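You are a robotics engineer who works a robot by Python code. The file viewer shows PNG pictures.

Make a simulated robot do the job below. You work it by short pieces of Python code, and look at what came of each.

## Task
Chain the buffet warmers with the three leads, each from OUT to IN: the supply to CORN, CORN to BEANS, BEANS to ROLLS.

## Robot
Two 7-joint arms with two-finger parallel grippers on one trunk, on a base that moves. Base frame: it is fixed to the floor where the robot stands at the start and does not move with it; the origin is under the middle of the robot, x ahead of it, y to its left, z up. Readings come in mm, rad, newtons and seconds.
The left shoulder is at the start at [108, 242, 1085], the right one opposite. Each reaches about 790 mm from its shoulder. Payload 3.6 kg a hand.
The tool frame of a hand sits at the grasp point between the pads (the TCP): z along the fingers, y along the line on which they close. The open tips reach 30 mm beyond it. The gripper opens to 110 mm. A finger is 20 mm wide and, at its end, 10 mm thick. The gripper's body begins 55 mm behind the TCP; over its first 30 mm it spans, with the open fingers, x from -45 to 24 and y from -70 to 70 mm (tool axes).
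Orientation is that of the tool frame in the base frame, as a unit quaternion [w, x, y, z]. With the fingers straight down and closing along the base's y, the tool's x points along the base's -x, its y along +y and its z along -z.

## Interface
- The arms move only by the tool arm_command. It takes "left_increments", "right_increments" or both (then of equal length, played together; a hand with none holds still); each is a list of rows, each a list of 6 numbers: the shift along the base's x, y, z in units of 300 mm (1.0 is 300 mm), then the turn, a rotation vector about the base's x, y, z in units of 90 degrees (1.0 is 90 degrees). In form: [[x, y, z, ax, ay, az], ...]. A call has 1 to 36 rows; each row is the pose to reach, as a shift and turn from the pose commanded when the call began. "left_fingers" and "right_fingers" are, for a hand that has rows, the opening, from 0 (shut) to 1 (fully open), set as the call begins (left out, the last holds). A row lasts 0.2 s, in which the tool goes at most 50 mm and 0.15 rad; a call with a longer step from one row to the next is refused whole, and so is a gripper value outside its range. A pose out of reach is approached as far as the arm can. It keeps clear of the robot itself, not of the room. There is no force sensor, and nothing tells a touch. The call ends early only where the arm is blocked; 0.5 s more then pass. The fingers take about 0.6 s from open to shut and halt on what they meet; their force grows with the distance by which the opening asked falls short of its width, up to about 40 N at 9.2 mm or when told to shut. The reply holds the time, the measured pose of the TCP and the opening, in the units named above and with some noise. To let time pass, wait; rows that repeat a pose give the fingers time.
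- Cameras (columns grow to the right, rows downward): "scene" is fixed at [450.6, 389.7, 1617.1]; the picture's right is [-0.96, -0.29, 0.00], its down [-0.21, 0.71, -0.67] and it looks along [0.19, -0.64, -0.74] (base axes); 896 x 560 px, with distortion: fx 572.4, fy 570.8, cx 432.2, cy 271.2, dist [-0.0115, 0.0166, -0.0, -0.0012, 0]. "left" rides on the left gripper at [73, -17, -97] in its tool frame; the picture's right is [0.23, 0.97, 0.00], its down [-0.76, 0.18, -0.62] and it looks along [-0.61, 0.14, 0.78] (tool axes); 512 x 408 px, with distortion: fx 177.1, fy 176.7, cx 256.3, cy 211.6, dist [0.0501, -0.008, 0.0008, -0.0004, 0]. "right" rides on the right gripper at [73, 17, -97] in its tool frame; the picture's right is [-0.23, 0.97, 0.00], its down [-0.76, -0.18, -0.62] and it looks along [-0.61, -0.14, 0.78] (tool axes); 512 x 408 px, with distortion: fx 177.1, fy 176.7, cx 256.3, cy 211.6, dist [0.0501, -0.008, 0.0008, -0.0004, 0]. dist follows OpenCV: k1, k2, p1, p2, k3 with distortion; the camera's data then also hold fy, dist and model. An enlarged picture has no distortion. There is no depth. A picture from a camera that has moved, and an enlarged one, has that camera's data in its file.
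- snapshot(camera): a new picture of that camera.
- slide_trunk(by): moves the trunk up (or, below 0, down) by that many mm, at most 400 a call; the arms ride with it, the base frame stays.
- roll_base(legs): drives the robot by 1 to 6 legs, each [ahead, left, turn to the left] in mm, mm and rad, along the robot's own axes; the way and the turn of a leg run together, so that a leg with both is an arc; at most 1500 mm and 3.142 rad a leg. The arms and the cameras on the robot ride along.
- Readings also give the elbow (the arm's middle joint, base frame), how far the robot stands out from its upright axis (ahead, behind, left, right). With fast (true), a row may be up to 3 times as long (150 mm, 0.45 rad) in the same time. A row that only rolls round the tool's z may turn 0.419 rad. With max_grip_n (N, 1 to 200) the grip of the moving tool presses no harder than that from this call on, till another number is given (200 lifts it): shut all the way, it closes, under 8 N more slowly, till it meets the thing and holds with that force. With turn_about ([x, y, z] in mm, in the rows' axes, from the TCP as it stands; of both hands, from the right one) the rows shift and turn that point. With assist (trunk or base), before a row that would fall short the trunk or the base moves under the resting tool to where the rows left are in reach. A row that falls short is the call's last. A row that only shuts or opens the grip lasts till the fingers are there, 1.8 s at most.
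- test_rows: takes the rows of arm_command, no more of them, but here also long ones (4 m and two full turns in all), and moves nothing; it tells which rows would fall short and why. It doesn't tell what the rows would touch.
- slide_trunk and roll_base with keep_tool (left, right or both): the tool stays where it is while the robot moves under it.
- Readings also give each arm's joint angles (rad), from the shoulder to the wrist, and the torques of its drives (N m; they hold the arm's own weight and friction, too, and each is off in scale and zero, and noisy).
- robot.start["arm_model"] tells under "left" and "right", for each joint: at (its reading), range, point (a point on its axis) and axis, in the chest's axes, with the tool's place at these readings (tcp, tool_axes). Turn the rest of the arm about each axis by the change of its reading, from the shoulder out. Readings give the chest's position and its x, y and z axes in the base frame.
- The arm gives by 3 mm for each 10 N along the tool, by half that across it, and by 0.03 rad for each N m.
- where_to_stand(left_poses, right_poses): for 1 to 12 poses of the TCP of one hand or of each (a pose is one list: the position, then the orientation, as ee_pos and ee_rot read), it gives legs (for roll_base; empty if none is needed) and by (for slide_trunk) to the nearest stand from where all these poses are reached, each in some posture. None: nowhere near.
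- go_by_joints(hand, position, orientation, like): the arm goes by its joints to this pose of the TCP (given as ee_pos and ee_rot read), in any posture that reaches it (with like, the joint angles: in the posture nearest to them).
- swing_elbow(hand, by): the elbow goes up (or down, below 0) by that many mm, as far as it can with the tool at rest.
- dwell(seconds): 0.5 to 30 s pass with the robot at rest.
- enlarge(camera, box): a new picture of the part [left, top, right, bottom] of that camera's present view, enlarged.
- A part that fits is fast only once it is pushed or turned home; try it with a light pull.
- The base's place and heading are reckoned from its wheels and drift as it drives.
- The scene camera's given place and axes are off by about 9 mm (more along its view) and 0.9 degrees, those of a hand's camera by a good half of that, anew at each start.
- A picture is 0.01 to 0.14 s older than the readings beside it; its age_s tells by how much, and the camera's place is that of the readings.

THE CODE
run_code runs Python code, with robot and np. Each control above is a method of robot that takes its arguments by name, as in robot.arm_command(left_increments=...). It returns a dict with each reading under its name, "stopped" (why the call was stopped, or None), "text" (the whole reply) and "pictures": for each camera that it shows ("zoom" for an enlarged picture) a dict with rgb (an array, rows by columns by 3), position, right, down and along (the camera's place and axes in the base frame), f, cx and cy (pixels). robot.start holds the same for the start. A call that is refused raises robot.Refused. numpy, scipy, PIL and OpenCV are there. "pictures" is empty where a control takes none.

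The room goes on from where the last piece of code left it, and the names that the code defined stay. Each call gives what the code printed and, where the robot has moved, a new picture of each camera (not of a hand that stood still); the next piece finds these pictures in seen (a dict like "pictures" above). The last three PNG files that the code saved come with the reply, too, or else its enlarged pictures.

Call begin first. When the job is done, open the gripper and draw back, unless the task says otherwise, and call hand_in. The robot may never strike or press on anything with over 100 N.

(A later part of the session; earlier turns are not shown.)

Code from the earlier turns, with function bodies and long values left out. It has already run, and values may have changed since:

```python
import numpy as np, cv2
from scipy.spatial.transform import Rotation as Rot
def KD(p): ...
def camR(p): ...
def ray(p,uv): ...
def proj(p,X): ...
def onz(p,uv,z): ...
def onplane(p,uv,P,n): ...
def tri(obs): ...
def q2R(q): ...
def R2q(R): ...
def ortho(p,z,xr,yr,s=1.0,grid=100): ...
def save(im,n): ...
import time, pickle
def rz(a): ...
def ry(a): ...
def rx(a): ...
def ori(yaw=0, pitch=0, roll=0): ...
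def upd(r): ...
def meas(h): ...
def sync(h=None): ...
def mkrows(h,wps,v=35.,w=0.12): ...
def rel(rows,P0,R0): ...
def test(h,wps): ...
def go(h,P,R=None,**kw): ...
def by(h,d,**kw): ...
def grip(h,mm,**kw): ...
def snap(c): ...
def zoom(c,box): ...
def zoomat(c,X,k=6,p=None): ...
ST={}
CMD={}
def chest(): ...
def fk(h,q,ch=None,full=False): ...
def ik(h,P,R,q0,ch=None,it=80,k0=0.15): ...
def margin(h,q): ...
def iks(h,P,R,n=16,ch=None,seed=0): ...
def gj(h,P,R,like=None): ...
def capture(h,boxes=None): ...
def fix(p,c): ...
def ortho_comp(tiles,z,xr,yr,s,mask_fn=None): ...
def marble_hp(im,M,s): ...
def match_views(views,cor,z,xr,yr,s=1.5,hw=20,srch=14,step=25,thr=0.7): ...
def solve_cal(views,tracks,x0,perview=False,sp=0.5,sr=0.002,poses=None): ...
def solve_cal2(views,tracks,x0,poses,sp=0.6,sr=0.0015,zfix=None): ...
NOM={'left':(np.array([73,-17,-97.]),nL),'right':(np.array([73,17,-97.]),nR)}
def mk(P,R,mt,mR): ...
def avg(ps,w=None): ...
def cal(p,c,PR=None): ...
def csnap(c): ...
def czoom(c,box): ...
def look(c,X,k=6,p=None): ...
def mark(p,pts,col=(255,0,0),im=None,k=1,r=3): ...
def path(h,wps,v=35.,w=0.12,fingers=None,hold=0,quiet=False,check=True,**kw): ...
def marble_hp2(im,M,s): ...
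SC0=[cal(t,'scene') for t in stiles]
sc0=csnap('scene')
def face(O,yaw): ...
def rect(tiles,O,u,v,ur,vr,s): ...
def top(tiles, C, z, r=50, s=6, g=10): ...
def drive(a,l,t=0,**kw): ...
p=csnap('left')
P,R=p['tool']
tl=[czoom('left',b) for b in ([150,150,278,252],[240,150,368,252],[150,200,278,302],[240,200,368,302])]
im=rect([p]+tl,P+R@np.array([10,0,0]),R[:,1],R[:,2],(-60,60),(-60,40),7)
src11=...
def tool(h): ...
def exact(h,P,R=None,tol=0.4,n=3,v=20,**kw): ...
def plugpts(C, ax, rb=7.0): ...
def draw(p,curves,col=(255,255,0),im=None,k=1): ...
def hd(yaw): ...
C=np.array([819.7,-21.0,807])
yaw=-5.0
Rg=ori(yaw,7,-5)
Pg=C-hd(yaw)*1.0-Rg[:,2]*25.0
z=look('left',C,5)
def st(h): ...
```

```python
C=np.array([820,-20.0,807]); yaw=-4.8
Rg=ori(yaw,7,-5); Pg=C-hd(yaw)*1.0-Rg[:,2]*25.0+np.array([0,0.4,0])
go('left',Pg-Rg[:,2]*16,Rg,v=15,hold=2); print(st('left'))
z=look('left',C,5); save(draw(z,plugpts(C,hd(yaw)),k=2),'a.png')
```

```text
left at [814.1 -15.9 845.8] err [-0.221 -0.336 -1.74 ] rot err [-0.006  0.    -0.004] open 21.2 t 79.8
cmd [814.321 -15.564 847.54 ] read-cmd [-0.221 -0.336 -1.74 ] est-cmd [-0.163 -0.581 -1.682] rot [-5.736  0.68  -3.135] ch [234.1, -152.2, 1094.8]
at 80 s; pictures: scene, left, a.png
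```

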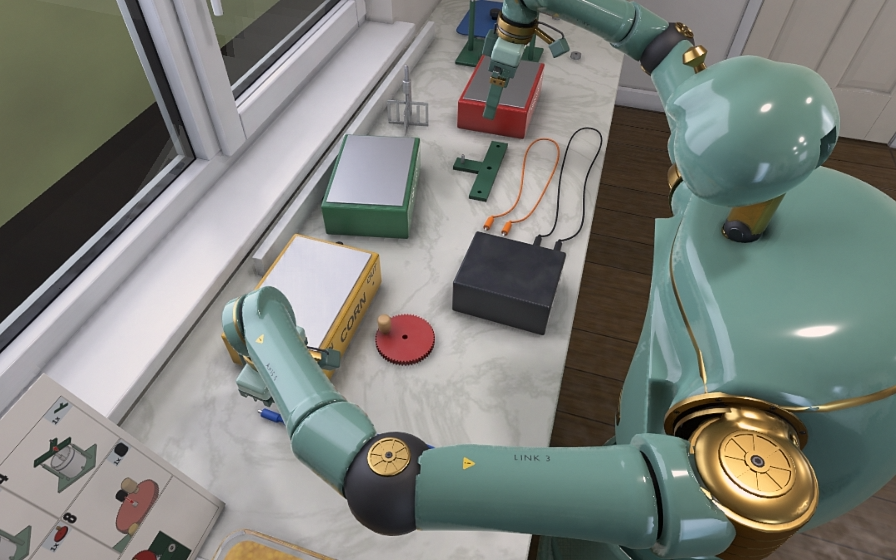

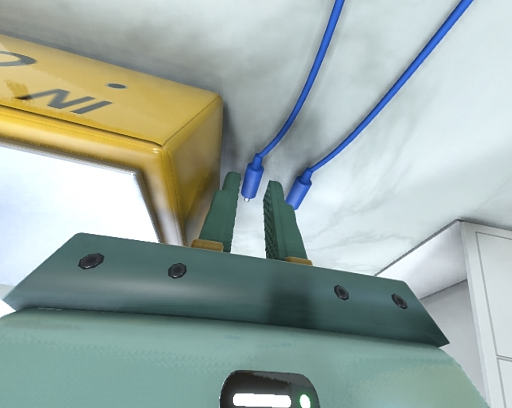

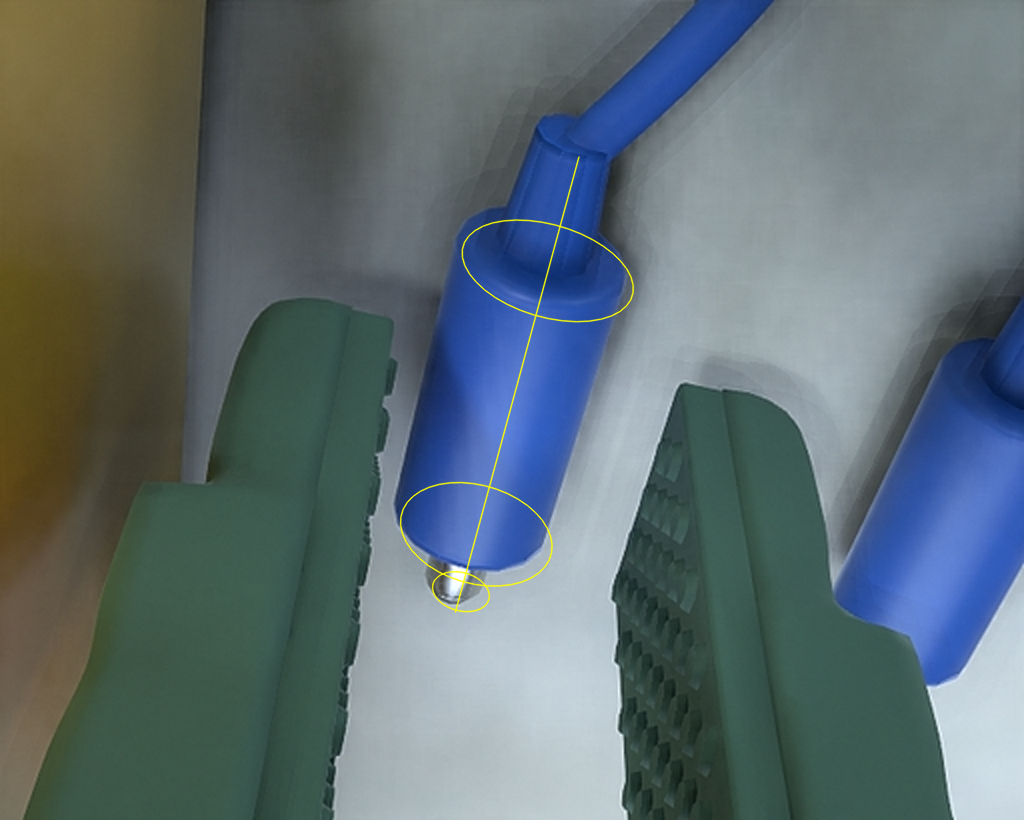

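```python
go('left',Pg+np.array([-0.5,0,0.3]),Rg,v=6,hold=3); print(st('left'))
z0=look('left',C,5)
grip('left',0,hold=3); print(st('left'))
z=look('left',C,5); save(np.hstack([draw(z0,plugpts(C,hd(yaw))),draw(z,plugpts(C,hd(yaw)))]),'a.png')
G1=dict(pre=z0,post=z)
```

```text
left at [816.  -17.3 832.2] err [ 0.352 -0.194  0.181] rot err [-0.004  0.002 -0.002] open 20.8 t 81.1
cmd [815.648 -17.106 832.019] read-cmd [ 0.352 -0.194  0.181] est-cmd [ 0.322 -0.305  0.514] rot [-3.978  1.955 -1.43 ] ch [233.8, -152.3, 1094.8]
left at [815.6 -16.9 831.8] err [-0.048  0.206 -0.219] rot err [-0.002  0.    -0.002] open 12.4 t 82.3
cmd [815.648 -17.106 832.019] read-cmd [-0.048  0.206 -0.219] est-cmd [-0.064  0.084  0.126] rot [-2.304  0.111 -1.503] ch [234.0, -152.2, 1094.8]
at 82 s; pictures: scene, left, a.png
```

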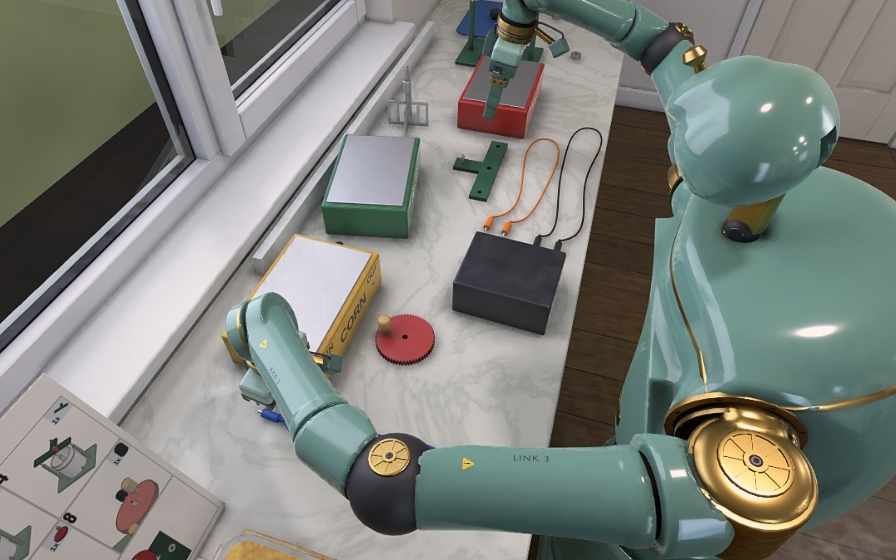

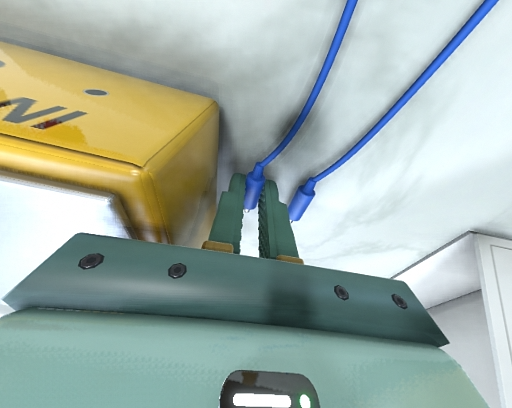

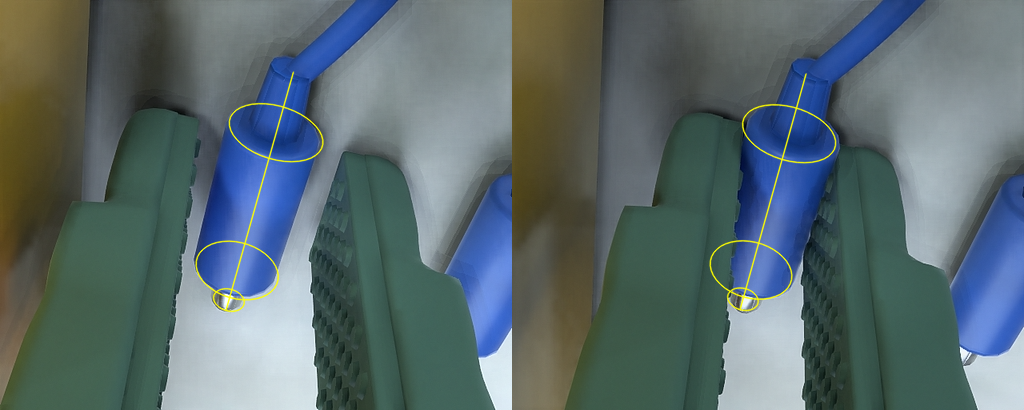

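```python
P,R=G1['post']['tool']; HOLD={'left':(R.T@(C+np.array([-0.3,0,0])-P),R.T@hd(yaw))}; print(HOLD)
by('left',-Rg[:,2]*30,v=10)
path('left',[(CMD['left'][0]+np.array([-20,8,50]),None),(np.array([740,-40,930]),ori(-4,7,0)),(np.array([620,-100,950]),None)],v=20)
P,R=tool('left'); Cn=P+R@HOLD['left'][0]
z=look('left',Cn,5); save(draw(z,plugpts(Cn,R@HOLD['left'][1])),'a.png')
```

```text
{'left': (array([-1.239, -0.357, 25.62 ]), array([-0.993,  0.002,  0.122]))}
left at [813.6 -12.9 862.2] err [1.378 1.314 0.518] rot err [-0.002  0.002 -0.   ] open 12.4 t 83.4
left at [619.7 -99.6 948.8] err [-0.3  0.4 -1.2] rot err [-0.004 -0.002  0.001] open 12.4 t 86.6
at 87 s; pictures: scene, left, a.png
```

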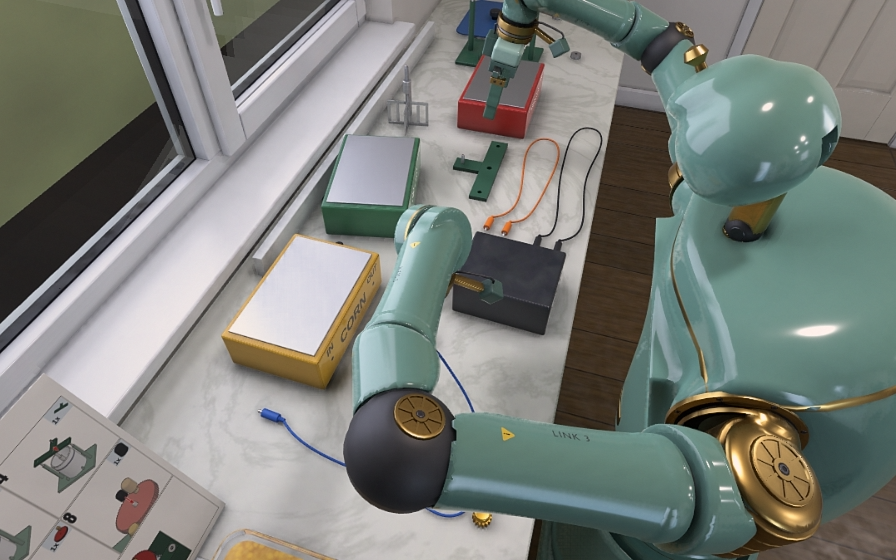

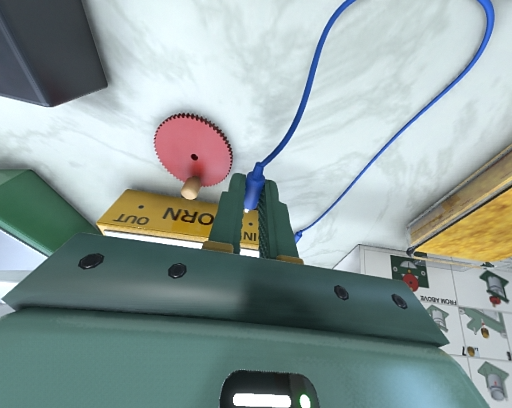

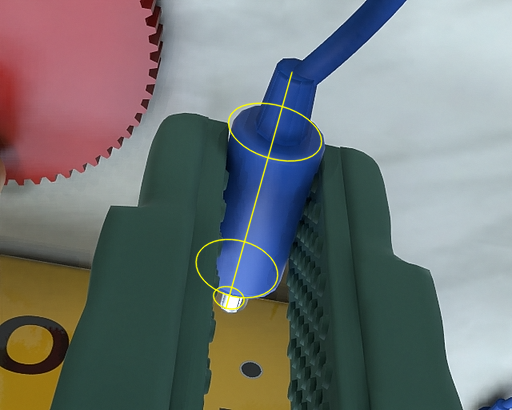

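```python
z=czoom('scene',[400,460,560,560]); 
save(np.hstack([top(SC0,(475,65),812,r=60,s=5),top([z],(475,65),812,r=60,s=5)]),'a.png'); save(z['rgb'],'b.png')
```

```text
at 87 s; pictures: a.png, b.png
```

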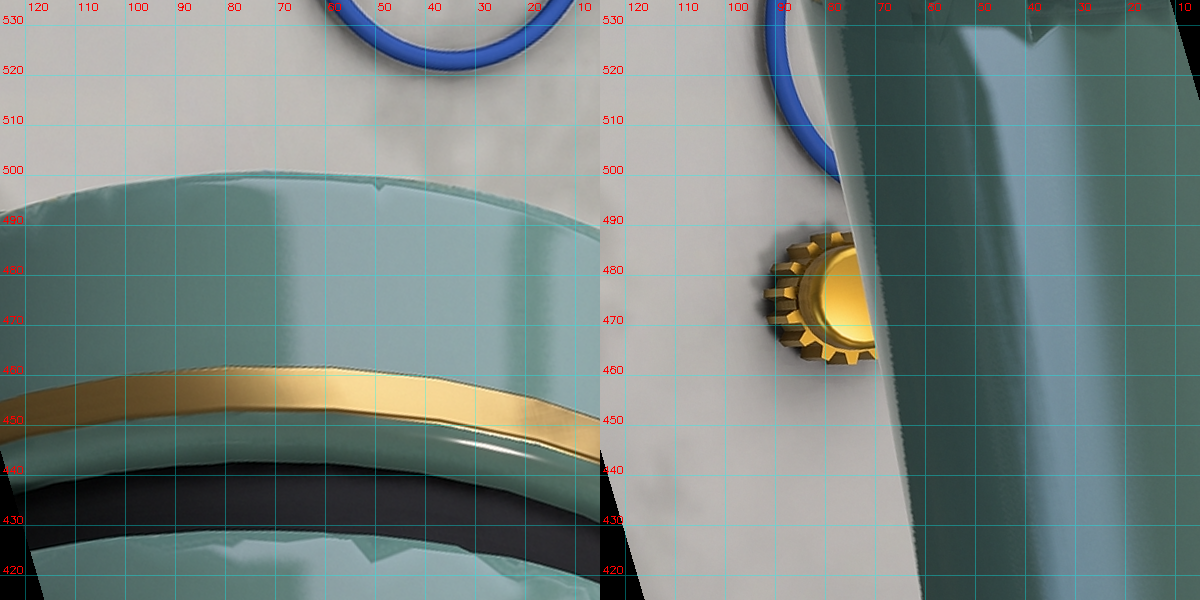

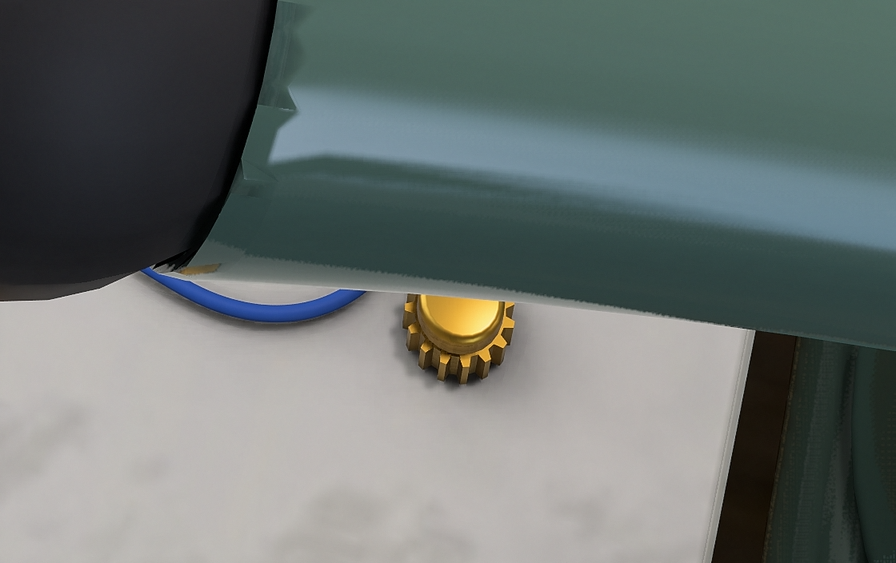

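```python
path('left',[(np.array([605,-170,960]),None)],v=15)
r=drive(-60,-130,keep_tool='left')
path('left',[(np.array([570,-260,965]),None)],v=15)
print(ST['left_joint angles'])
```

```text
left at [ 605.2 -169.8  959.6] err [ 0.2  0.2 -0.4] rot err [-0.004 -0.002  0.001] open 12.4 t 88.0
base [84.5, -280.0, 0.002] L [603.4, -168.4, 959.8] R [556.3, -731.7, 1060.0] out [557.0, 307.0, 442.0, 604.0]
left at [ 569.6 -261.   965.1] err [-0.4 -1.   0.1] rot err [0. 0. 0.] open 12.4 t 93.4
[2.19, 0.284, -1.796, 1.796, 2.262, -1.625, 1.883]
at 93 s; pictures: scene, right, left
```

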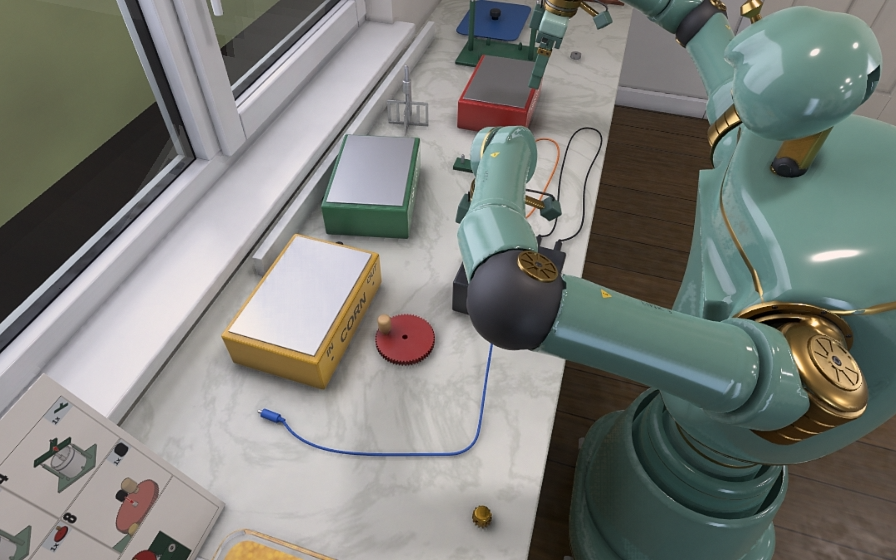

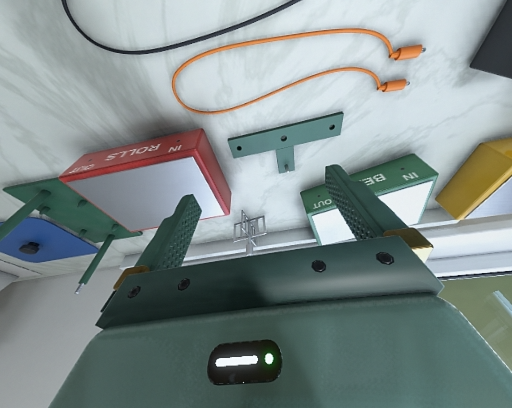

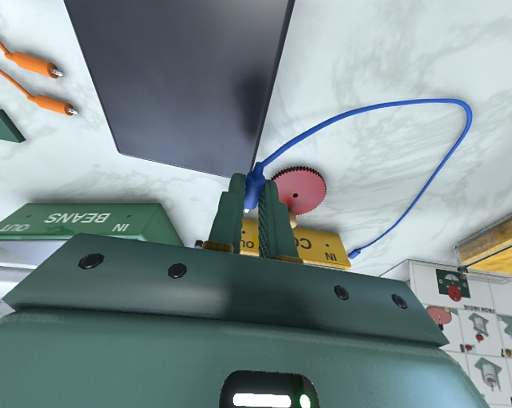

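```python
r=drive(-75,-70,keep_tool='left')
Ri=ori(-3.7,7,0)
print(test('left',[((470,-270,950),Ri),((390,-330,920),Ri),((385,-354,860),Ri),((415,-356,860),Ri)]))
path('left',[(np.array([470,-270,950]),Ri),(np.array([385,-320,915]),Ri)],v=15)
print(ST['left_joint angles'],ST['left_elbow'])
S=np.array([434.5,-357,835])
z=look('left',S,3); save(mark(z,[S],k=2),'a.png')
```

```text
base [15.4, -349.6, 0.001] L [574.6, -259.8, 964.9] R [484.8, -801.0, 1059.2] out [597.0, 321.0, 412.0, 604.0]
every row is in reach
left at [ 384.4 -318.2  914.5] err [-0.6  1.8 -0.5] rot err [-0.002 -0.004 -0.002] open 12.4 t 99.4
[2.204, 0.286, -1.862, 2.232, 2.066, -1.468, 2.255] [409.3, -46.2, 1200.8]
at 99 s; pictures: scene, right, left, a.png
```

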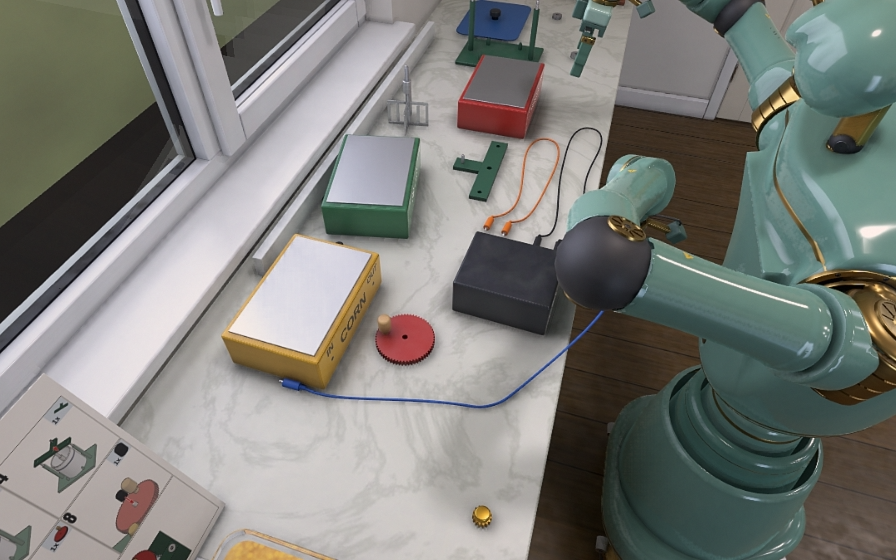

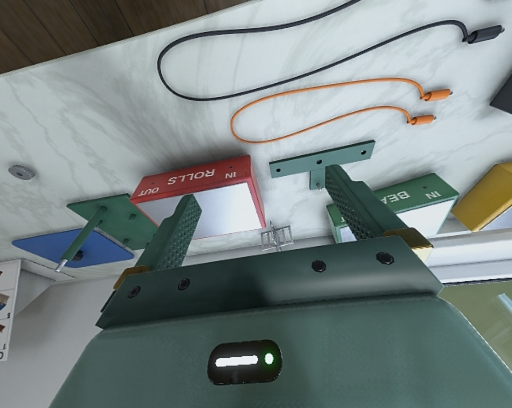

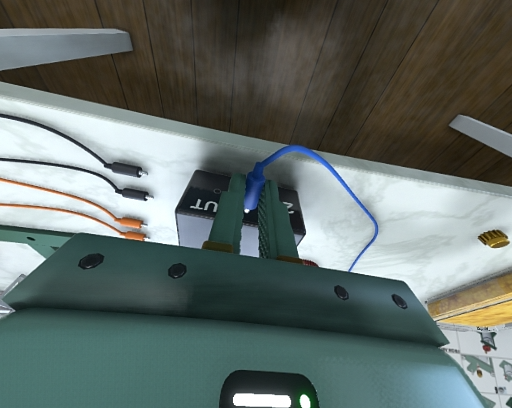

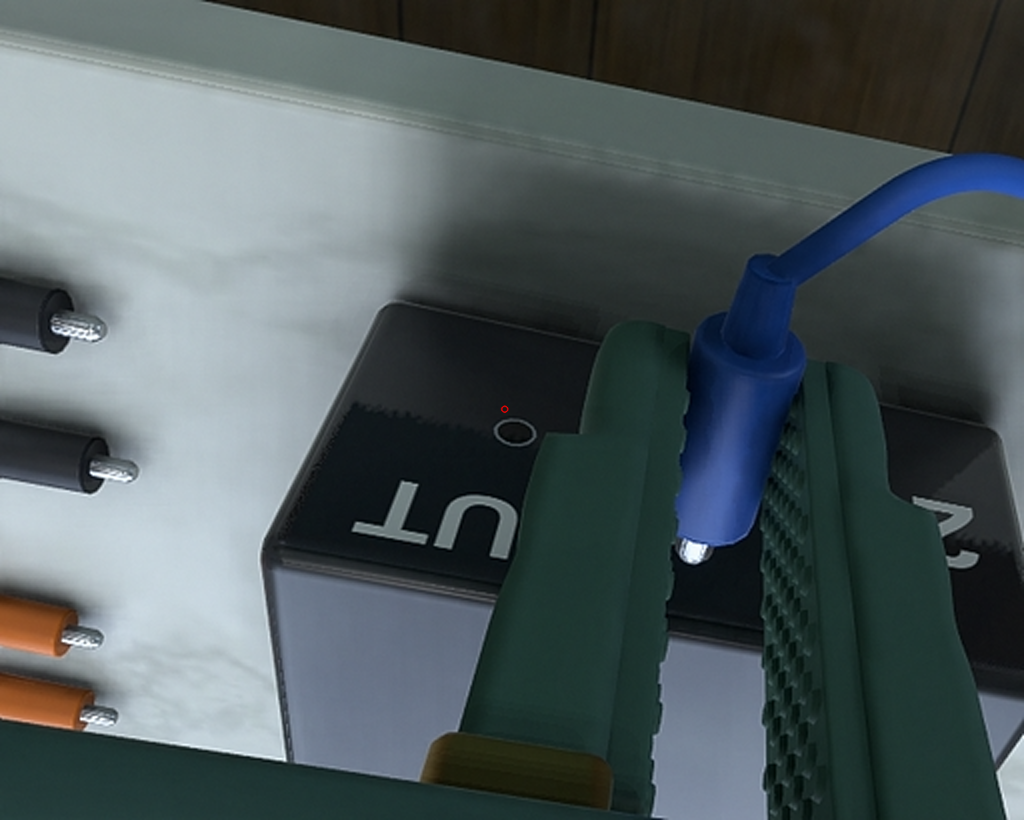

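```python
src12 = r'''
def hand_spheres(h,P,R,op=None):
    op=ST[h+'_opening'] if op is None else op; s=[]
    for sy in (-1,1):
        for z in (20,0,-20,-40): s.append((0,sy*(op/2+6),z,12))
    for y in (-48,-16,16,48):
        for x in (-22,2):
            for z in (-78,-105): s.append((x,y,z,26))
    s+=[(-55,0,-135,35),(78,17 if h=='right' else -17,-103,30),(55,0,-135,18),(0,0,-140,52),(0,0,-190,65)]
    s=np.array(s,float); return np.c_[s[:,:3]@R.T+P,s[:,3]]
def arm_spheres(h,q,ch=None):
    p,r,pts,ax=fk(h,q,ch,True); s=[]
    for t in np.linspace(0,1,6): s.append(np.r_[pts[3]*(1-t)+pts[5]*t,52])
    for t in np.linspace(0.5,1,3): s.append(np.r_[pts[1]*(1-t)+pts[3]*t,62])
    return np.array(s)
BOXES={ # centre x,y, yaw, half x, half y, z0, z1
 'table':(700,-500,-0.8,303,1400,765,800),'sup':(521,-331,-3.7,86,70,800,876),'corn':(843,-175,-1.9,84,124,800,880),
 'beans':(852,-526,12,84,124,800,880),'rolls':(665,-962,0,84,124,800,880),'gear':(672,-183,0,53,53,800,815),'handle':(708,-186,0,12,12,800,858),
 'T':(665,-692,0,52,116,800,812),'Tpin':(703,-692,0,5,5,800,836),'whisk':(870,-800,0,55,55,800,980),'stand':(730,-1240,0,125,100,800,1050),'dish':(640,290,0,180,125,800,860),'sheet':(920,330,0,100,190,800,1100),'wall':(1100,-500,0,110,2000,800,2000)}
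def clear_env(S,skip=()):
    best=(1e9,None)
    for k,(cx,cy,yaw,hx,hy,z0,z1) in BOXES.items():
        if k in skip: continue
        l=(S[:,:3]-[cx,cy,(z0+z1)/2])@rz(yaw); d=np.abs(l)-[hx,hy,(z1-z0)/2]
        dist=np.linalg.norm(np.maximum(d,0),axis=1)+np.minimum(d.max(1),0)-S[:,3]
        if dist.min()<best[0]: best=(float(dist.min()),k)
    return best
def clear_ss(A,B): return float((np.linalg.norm(A[:,None,:3]-B[None,:,:3],axis=2)-A[:,None,3]-B[None,:,3]).min())
def torso_spheres():
    c,Cc=chest(); return np.array([np.r_[c+Cc@np.array([0,y,z]),r] for y,z,r in ((0,0,140),(70,-20,125),(-70,-20,125),(0,-130,135),(0,-260,130),(0,200,120))])
def camtool(h):
    p=fix(mk(np.zeros(3),np.eye(3),*NOM[h]),h); return p['position'],camR(p)
def obs_pose(h,T,az,el,dist,uv,roll):
    d=rz(az)@ry(el)@np.array([1.,0,0]); cpos=np.array(T)-d*dist
    mt,mR=camtool(h); dc=np.array([(uv[0]-256.3)/177,(uv[1]-211.6)/177,1]); dc/=np.linalg.norm(dc); dt=mR@dc
    ut=np.array([-1.,0,0]); ut-=dt*(ut@dt); ut/=np.linalg.norm(ut)
    uw=np.array([0,0,1.]); uw-=d*(uw@d); uw/=np.linalg.norm(uw); uw=Rot.from_rotvec(d*np.radians(roll)).apply(uw)
    R=np.c_[d,uw,np.cross(d,uw)]@np.c_[dt,ut,np.cross(dt,ut)].T
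    return cpos-R@mt,R
def find_obs(h,T,azr,elr,dr,others,n=250,seed=0,op=0,rollr=(-70,70),ch=None,q0=None):
    rng=np.random.default_rng(seed); out=[]; tor=torso_spheres(); q0=ST[h+'_joint angles'] if q0 is None else q0
    for i in range(n):
        a=(rng.uniform(*azr),rng.uniform(*elr),rng.uniform(*dr),(rng.uniform(130,380),rng.uniform(50,150)),rng.uniform(*rollr))
        P,R=obs_pose(h,T,*a); S=hand_spheres(h,P,R,op)
        c=min(clear_env(S)[0],clear_ss(S,others),clear_ss(S,tor))
        if c<25: continue
        q,e,er=ik(h,P,R,q0,ch,it=45)
        if e>1 or er>0.01: continue
        A=arm_spheres(h,q,ch); c=min(c,clear_env(A)[0],clear_ss(A,others),clear_ss(A[:6],tor)+15); m=margin(h,q).min()
        if c<25 or m<0.12: continue
        out.append((min(c,50)/50+min(m,0.5)*2-a[2]/150-np.abs(q-q0).max()*0.15,c,m,a,P,R,q))
    out.sort(key=lambda o:-o[0])
    for o in out[:4]: print('score %.2f clear %.0f margin %.2f'%o[:3],np.round(np.r_[o[3][:3],o[3][3],o[3][4]]),o[4],o[6])
    return out
def path_clear(h,wps,others=None,op=None):
    rows=mkrows(h,wps,15,0.08); q=np.array(ST[h+'_joint angles']); worst=(1e9,None); wo=1e9
    for P,R in rows:
        q,e,er=ik(h,P,R,q,it=14); S=np.vstack([hand_spheres(h,P,R,op),arm_spheres(h,q)])
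        worst=min(worst,clear_env(S),key=lambda a:a[0])
        if others is not None: wo=min(wo,clear_ss(S,others))
    return worst,wo
def body(h): return np.vstack([hand_spheres(h,*meas(h)),arm_spheres(h,ST[h+'_joint angles'])])
'''
open('h.py','a').write(src12); exec(src12)
S=np.array([438,-354,835.])
Pi=S-hd(-3.7)*14-Ri@HOLD['left'][0]; qh,_,_=ik('left',Pi,Ri,ST['left_joint angles'])
others=np.vstack([hand_spheres('left',Pi,Ri),arm_spheres('left',qh),hand_spheres('left',Pi+[-25,0,0],Ri)])
t=time.time(); out=find_obs('right',S,(62,74),(8,25),(200,330),others,n=400); print(time.time()-t, ST['right_joint angles'])
```

```text
score -0.01 clear 46 margin 0.38 [ 72.  18. 217. 238.  57.  65.] [ 483.683 -480.73   897.43 ] [ 0.452  0.856 -0.418  2.129  1.969 -0.831  0.502]
score -0.20 clear 32 margin 0.40 [ 71.  22. 218. 306. 132.  67.] [ 460.518 -468.871  861.283] [ 0.993  0.98  -0.968  2.115  1.933 -1.085  0.916]
score -0.21 clear 45 margin 0.33 [ 72.  24. 235. 265.  94.  60.] [ 470.023 -479.465  903.228] [ 0.852  1.059 -0.796  2.181  1.949 -0.864  0.68 ]
score -0.25 clear 65 margin 0.27 [ 74.  24. 238. 334.  59.  58.] [ 487.923 -505.865  893.963] [ 1.107  1.137 -1.034  2.241  1.62  -0.913  1.013]
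10.422746181488037 [2.211, 1.368, -1.52, 1.792, 2.522, -2.304, 1.285]
at 99 s; pictures: none, as the robot has not moved
```

```python
Po,Ro,qo=out[0][4:7]
Ppre=S-hd(-3.7)*(24+22)-Ri@HOLD['left'][0]; print(Ppre)
path('left',[(np.array([385,-340,880]),Ri),(Ppre,Ri)],v=12,hold=2)
wps=[(Po+np.array([0,-120,110]),Ro),(Po,Ro)]
print(path_clear('right',wps,body('left'),0), test('right',wps))
path('right',wps,fingers=0.0,v=25)
print(ST['right_joint angles'])
zr=look('right',S+[-15,0,0],4); zl=look('left',S+[-15,0,0],4)
P,R=zl['tool']; Cn=P+R@HOLD['left'][0]; an=R@HOLD['left'][1]
save(np.hstack([mark(z,[S],im=draw(z,plugpts(Cn,an))) for z in (zl,zr)]),'a.png')
```

```text
[ 387.776 -350.394  860.278]
left at [ 386.2 -352.4  860.6] err [-1.576 -2.006  0.322] rot err [-0.    -0.002 -0.002] open 12.4 t 101.3
((46.452337824506216, 'table'), 80.20273451514493) every row is in reach
right at [ 484.6 -481.6  898.7] err [ 0.917 -0.87   1.27 ] rot err [-0.003  0.001 -0.002] open 0.0 t 106.3
[0.361, 0.656, -0.218, 2.135, 1.913, -1.1, 0.625]
at 106 s; pictures: scene, right, left, a.png
```

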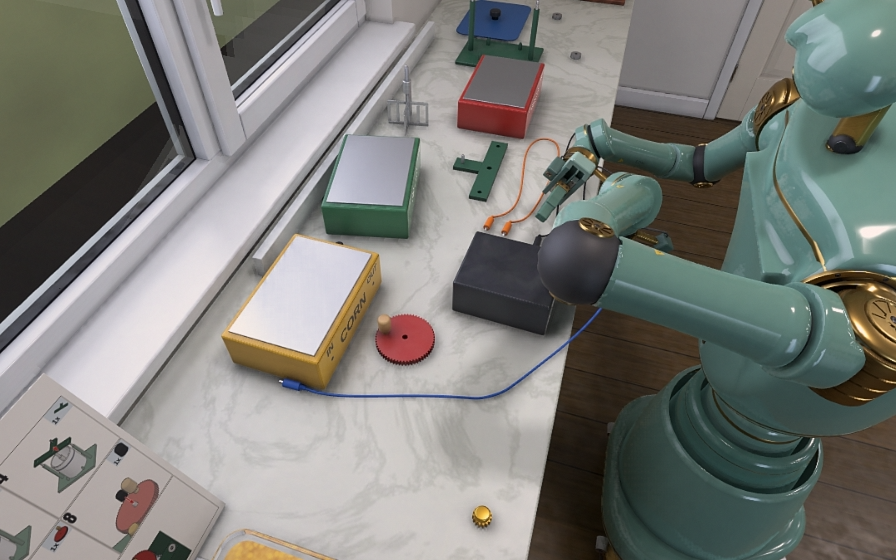

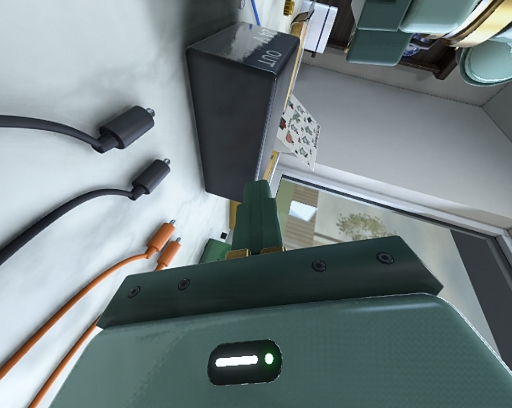

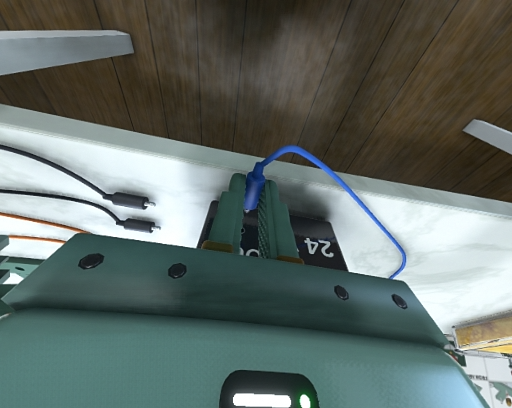

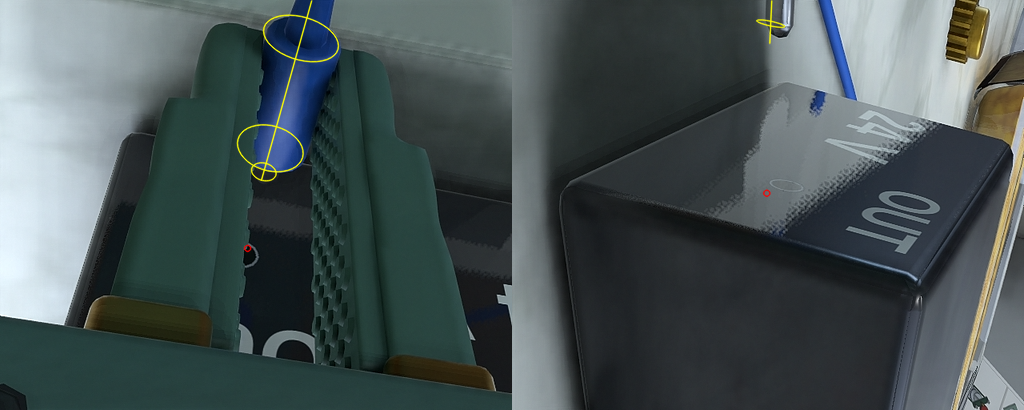

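```python
for uv,dist in [((245,115),217),((245,115),235),((250,105),225)]:
    Po,Ro=obs_pose('right',S,72,18,dist,uv,65); print(Po,path_clear('right',[(Po,Ro)],body('left'),0),test('right',[(Po,Ro)])[:60])
Po,Ro=obs_pose('right',S,72,18,222,(250,110),65)
go('right',Po,Ro,v=15,w=0.08); upd(robot.dwell(seconds=1))
def both(T,k=6):
    zs={h:look(h,T,k) for h in ('left','right')}; return zs
zs=both(S+[-14,0,2],5)
save(np.hstack([cv2.resize(zs[h]['rgb'],None,fx=2,fy=2,interpolation=cv2.INTER_CUBIC) for h in zs]),'a.png')
```

```text
[ 466.467 -460.702  886.495] ((31.2740630327688, 'sup'), 59.907158130956006) every row is in reach
[ 461.177 -476.984  892.058] ((45.31405302041297, 'table'), 61.271387798094295) every row is in reach
[ 468.073 -472.322  888.327] ((42.78334138201491, 'sup'), 66.25209440892763) every row is in reach
right at [ 467.  -466.7  886.5] err [-0.154  1.087 -0.014] rot err [ 0.001  0.002 -0.006] open 0.0 t 107.3
at 108 s; pictures: scene, right
```

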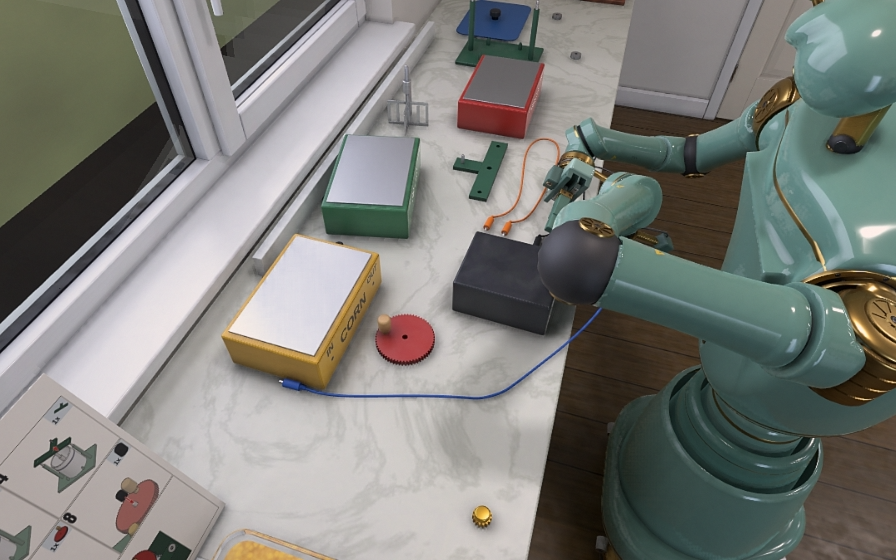

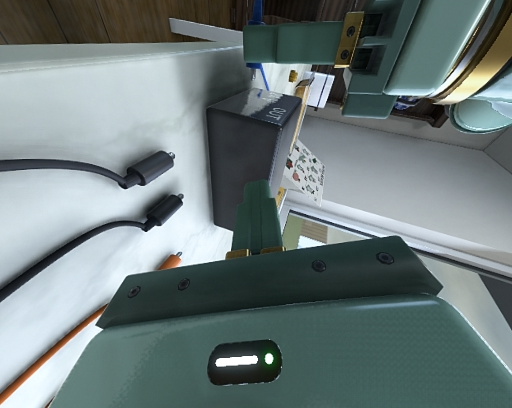

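View /workdir/runs/start0/a.png

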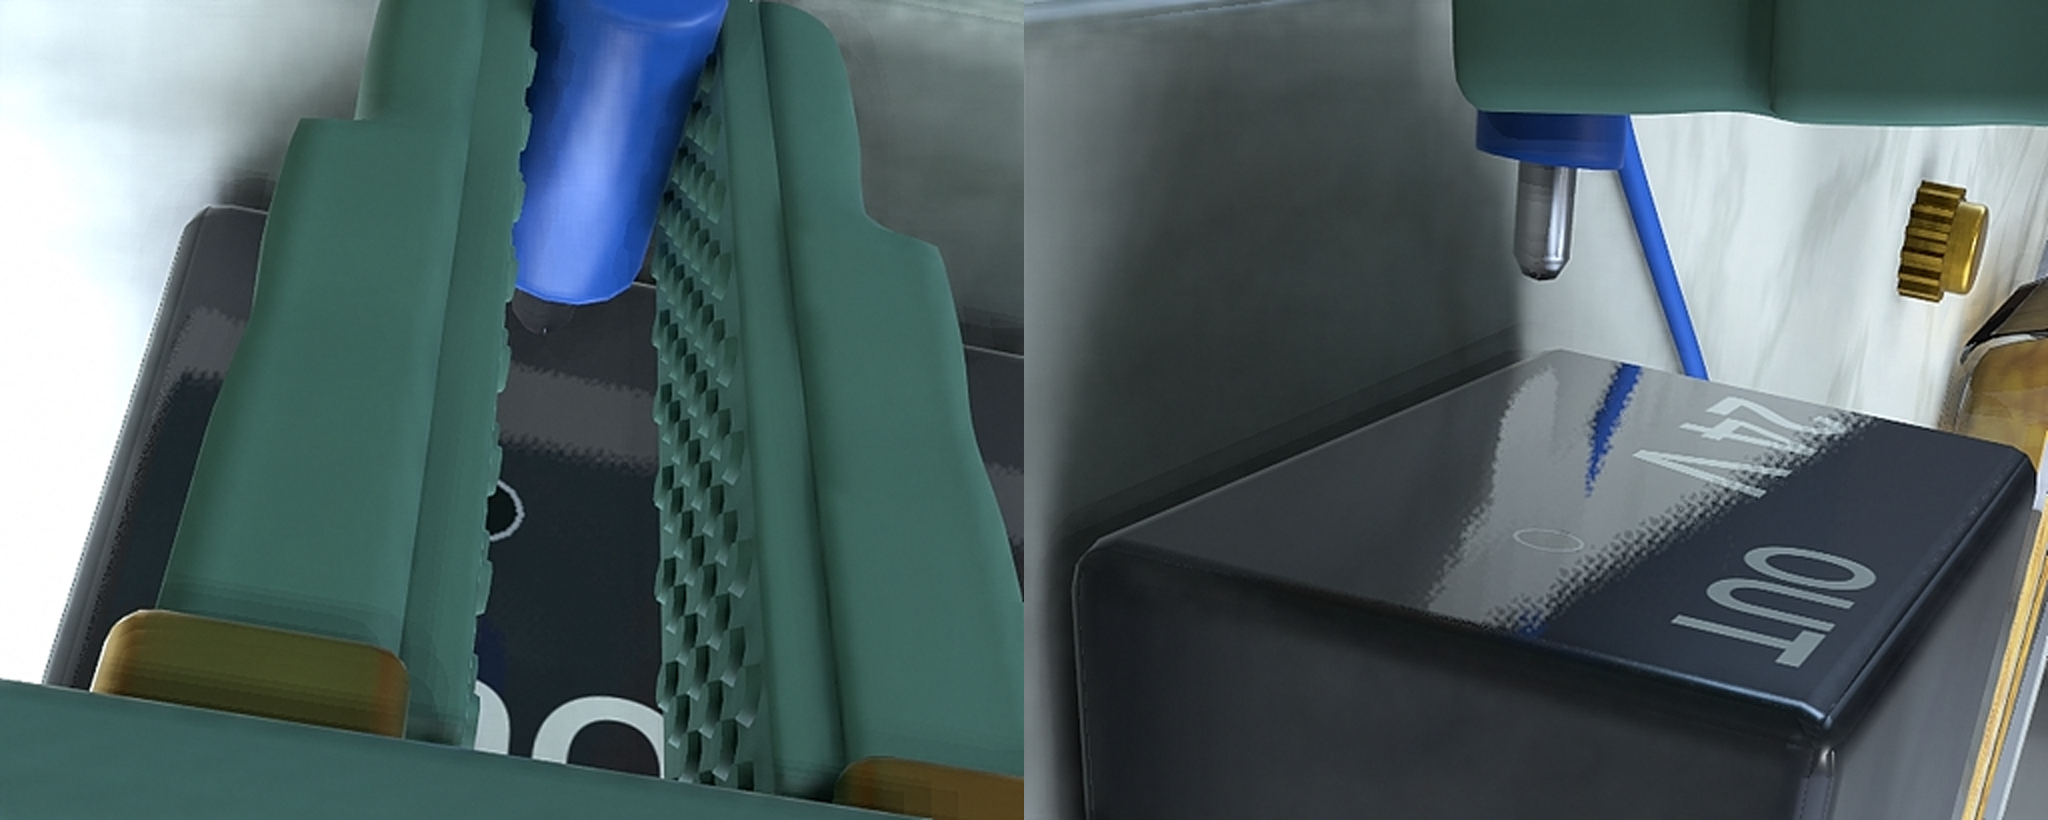

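```python
def px(u,v,k=2,off=0): return ((u-off+.5)/k-.5,(v+.5)/k-.5)
zl,zr=zs['left'],zs['right']
P,R=zl['tool']; Cn=P+R@HOLD['left'][0]; an=R@HOLD['left'][1]; tipm=Cn+24*an
Sx,e=tri([(zl,px(490,511)),(zr,px(1548,540,2,1024))]); print('socket',Sx,e)
Tx,e=tri([(zl,proj(zl,tipm)),(zr,px(1541,275,2,1024))]); print('tip',Tx,e,'model',tipm,'axis',an)
print('S-T in face frame',rz(-3.7).T@(Sx-Tx))
def shift_cam(p,X,uv):
    # shift camera sideways so that X projects to uv
    o,d=ray(p,uv); v=np.array(X)-o; q=dict(p); q['position']=o+(v-d*(v@d)); return q
def ring(S,yaw,r=3.4):
    t=np.linspace(0,2*np.pi,40); u=rz(yaw)@np.array([0,1.,0]); return S+r*(np.outer(np.cos(t),u)+np.outer(np.sin(t),[0,0,1.]))
zr2=shift_cam(zr,tipm,px(1541,275,2,1024))
Sx2,e=tri([(zl,px(490,511)),(zr2,px(1548,540,2,1024))]); print('socket (left frame)',Sx2,e, rz(-3.7).T@(Sx2-tipm))
save(np.hstack([draw(z,plugpts(Cn,an)+[ring(Sx2,-3.7),np.array([tipm,tipm+an*30])],k=2)[:700,250:800] for z in (zl,zr2)]),'a.png')
ims=[]
for k in ('sup','corn','beans','rolls'):
    cx,cy,yw,hx,hy,z0,z1=BOXES[k]
    im=rect([sc0]+SC0,(cx,cy,875),rz(yw)@np.array([0,-1.,0]),hd(yw),(-140,140),(-100,100),2.5)
    for g in range(-100,100,20): cv2.line(im,(0,int((100-g)*2.5)),(700,int((100-g)*2.5)),(0,255,255),1)
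    for g in range(-140,140,20): cv2.line(im,(int((140+g)*2.5),0),(int((140+g)*2.5),500),(0,255,255),1)
    ims.append(im)
save(np.vstack([np.hstack(ims[:2]),np.hstack(ims[2:])]),'b.png')
```

```text
socket [ 436.043 -354.33   839.325] [0.31, 0.31]
tip [ 413.573 -353.593  836.132] [0.35, 0.35] model [ 414.818 -353.54   834.4  ] axis [ 0.998 -0.065 -0.   ]
S-T in face frame [22.471  0.715  3.193]
socket (left frame) [ 437.399 -354.284  837.689] [0.12, 0.12] [22.582  0.715  3.29 ]
at 108 s; pictures: a.png, b.png
```

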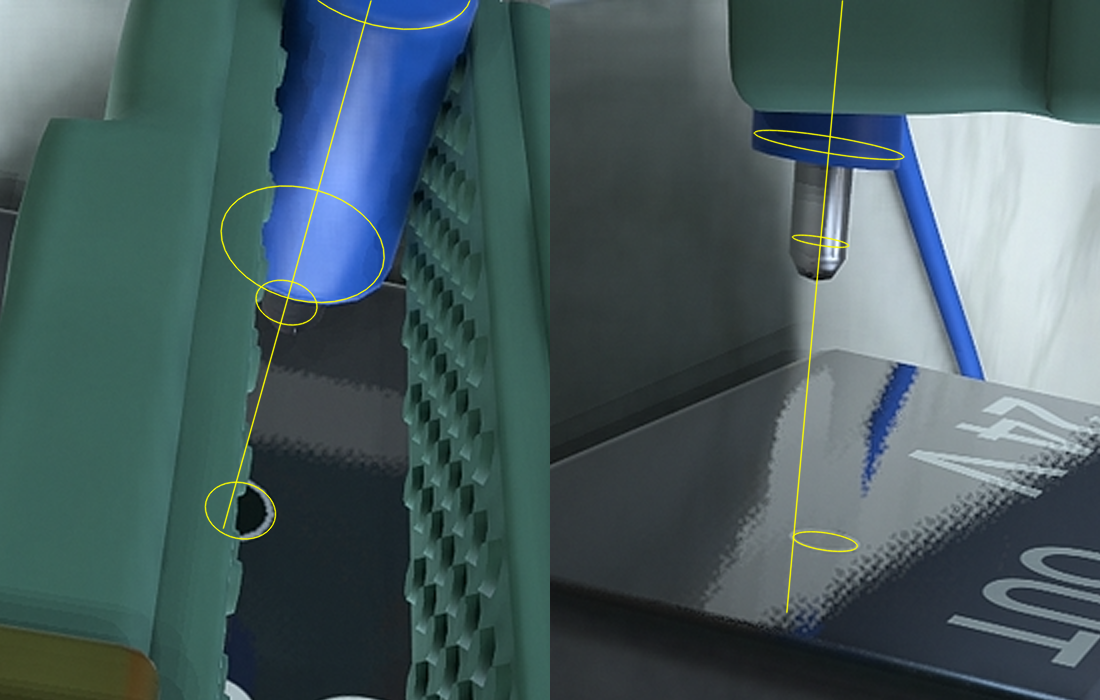

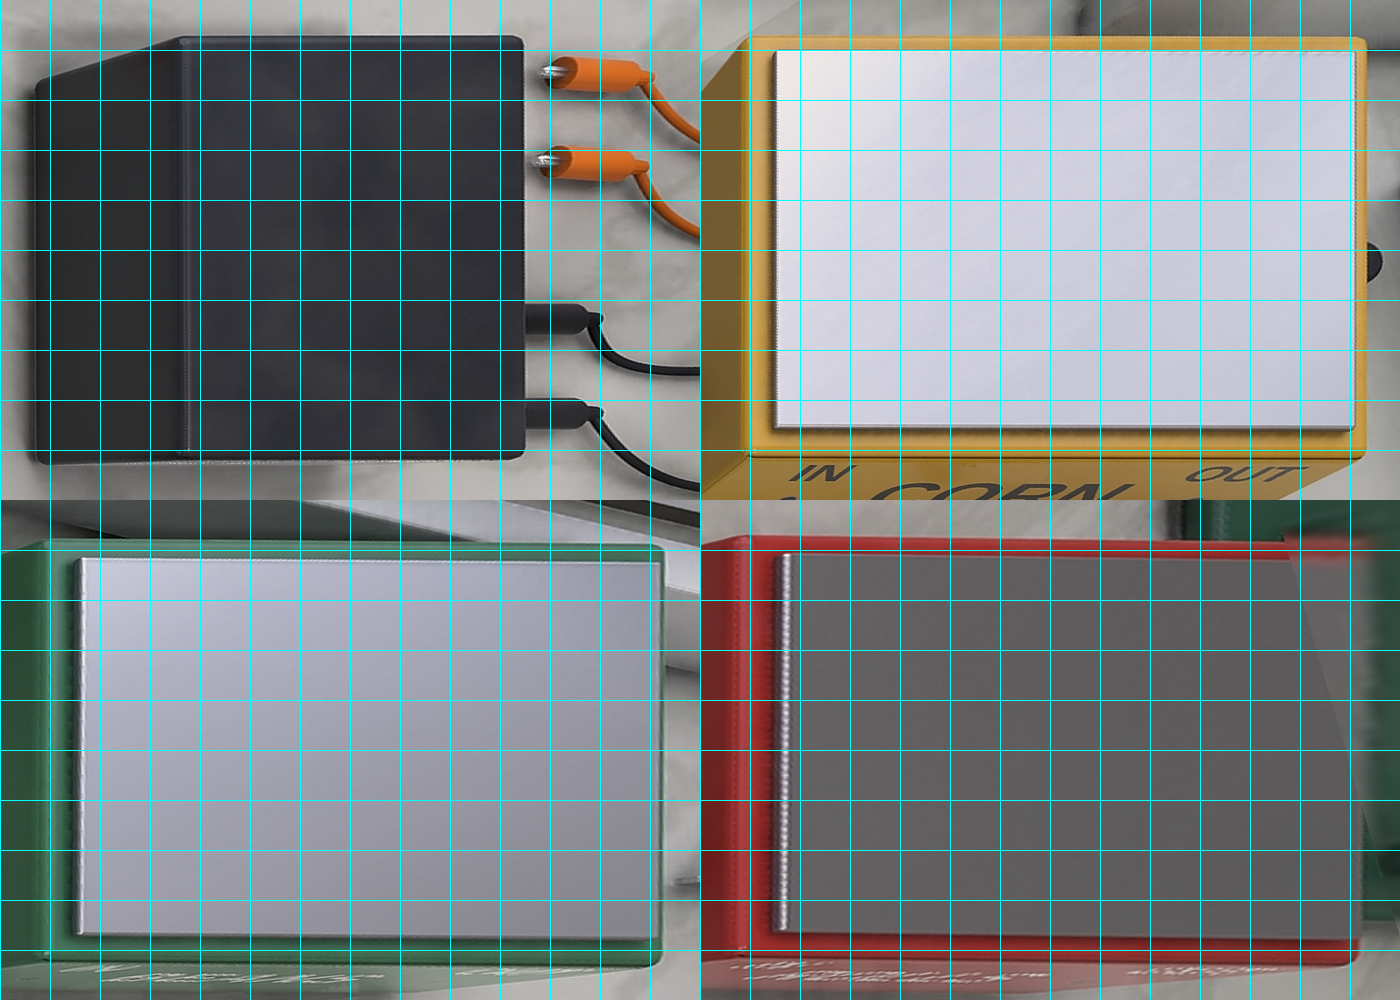

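```python
src13 = r'''
def px(u,v,k=2,off=0): return ((u-off+.5)/k-.5,(v+.5)/k-.5)
def shift_cam(p,X,uv):
    o,d=ray(p,uv); v=np.array(X)-o; q=dict(p); q['position']=o+(v-d*(v@d)); return q
def ring(S,yaw,r=3.4):
    t=np.linspace(0,2*np.pi,40); u=rz(yaw)@np.array([0,1.,0]); return S+r*(np.outer(np.cos(t),u)+np.outer(np.sin(t),[0,0,1.]))
def plugpts(C,ax,rb=7.):
    ax=np.array(ax,float); ax/=np.linalg.norm(ax); u=np.cross([0,0,1.],ax); u/=np.linalg.norm(u); w=np.cross(ax,u)
    t=np.linspace(0,2*np.pi,40); ring_=lambda s,r: C+ax*s+r*(np.outer(np.cos(t),u)+np.outer(np.sin(t),w))
    return [ring_(14,rb),ring_(-14,rb),ring_(21,2.75),ring_(-24,2.9),np.array([C-ax*24,C+ax*23.2])]
def held(h,p=None):
    P,R=(p or csnap(h))['tool']; return P+R@HOLD[h][0],R@HOLD[h][1]
def crop(p,X,w=110,k=4,curves=None):
    # crop around X, enlarged k times; returns a camera dict of the crop
    u,v=proj(p,X); x0,y0=int(round(u-w)),int(round(v-w))
    M=np.array([[k,0,-(x0-.5)*k-.5],[0,k,-(y0-.5)*k-.5]],float)
    q=dict(p); q['rgb']=cv2.warpAffine(p['rgb'],M,(2*w*k,2*w*k),flags=cv2.INTER_CUBIC)
    q['f']=p['f']*k; q['cx']=(p['cx']-x0+.5)*k-.5; q['cy']=(p['cy']-y0+.5)*k-.5; q.pop('fy',None); return q
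def ticks(im,g=50):
    im=im.copy()
    for x in range(0,im.shape[1],g): cv2.line(im,(x,0),(x,6),(0,255,255),1); cv2.putText(im,str(x),(x+2,16),0,0.3,(0,255,255),1)
    for y in range(0,im.shape[0],g): cv2.line(im,(0,y),(6,y),(0,255,255),1); cv2.putText(im,str(y),(8,y+4),0,0.3,(0,255,255),1)
    return im
def gam(im,g=0.7): return (255*(im/255.)**g).astype('u1')
'''
open('h.py','a').write(src13); exec(src13)
YW={'sup':-3.65,'corn':-2.0,'beans':11.5,'rolls':-0.7}
S=Sx2.copy(); yw=YW['sup']
p0,_=tool('left'); tgt=p0+rz(yw)@np.array([18.5,0.4,3.3])
go('left',tgt,v=6,hold=3); upd(robot.dwell(seconds=1)); print(st('left'))
zl=look('left',S-hd(yw)*8,6); zr=look('right',S-hd(yw)*8,6); zw=look('right',S-hd(yw)*28,2.5)
Cn,an=held('left',zl); dR=zr2['position']-zs['right']['position']; print(dR)
def sh(p,d): q=dict(p); q['position']=p['position']+d; return q
cl=crop(zl,S-hd(yw)*5,90,4); cr=crop(sh(zr,dR),S-hd(yw)*5,90,4)
save(np.hstack([ticks(gam(draw(c,plugpts(Cn,an)[:3]+[ring(S,yw)]))) for c in (cl,cr)]),'a.png')
save(np.hstack([ticks(gam(c['rgb'])) for c in (cl,cr)]),'b.png')
save(draw(sh(zw,dR),plugpts(Cn,an),k=2),'c.png')
print(rz(yw).T@(S-Cn-23.2*an))
```

```text
left at [ 403.5 -352.   862.1] err [-1.543  0.089 -0.88 ] rot err [ 0.     0.    -0.002] open 12.4 t 109.6
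cmd [ 405.043 -352.089  862.98 ] read-cmd [-1.643  0.089 -0.88 ] est-cmd [-1.894 -0.135 -0.858] rot [-1.058  0.201 -1.142] ch [102.0, -350.7, 1096.0]
[ 0.837 -0.758 -1.72 ]
[6.764 0.529 0.848]
at 111 s; pictures: scene, left, a.png, b.png, c.png
```

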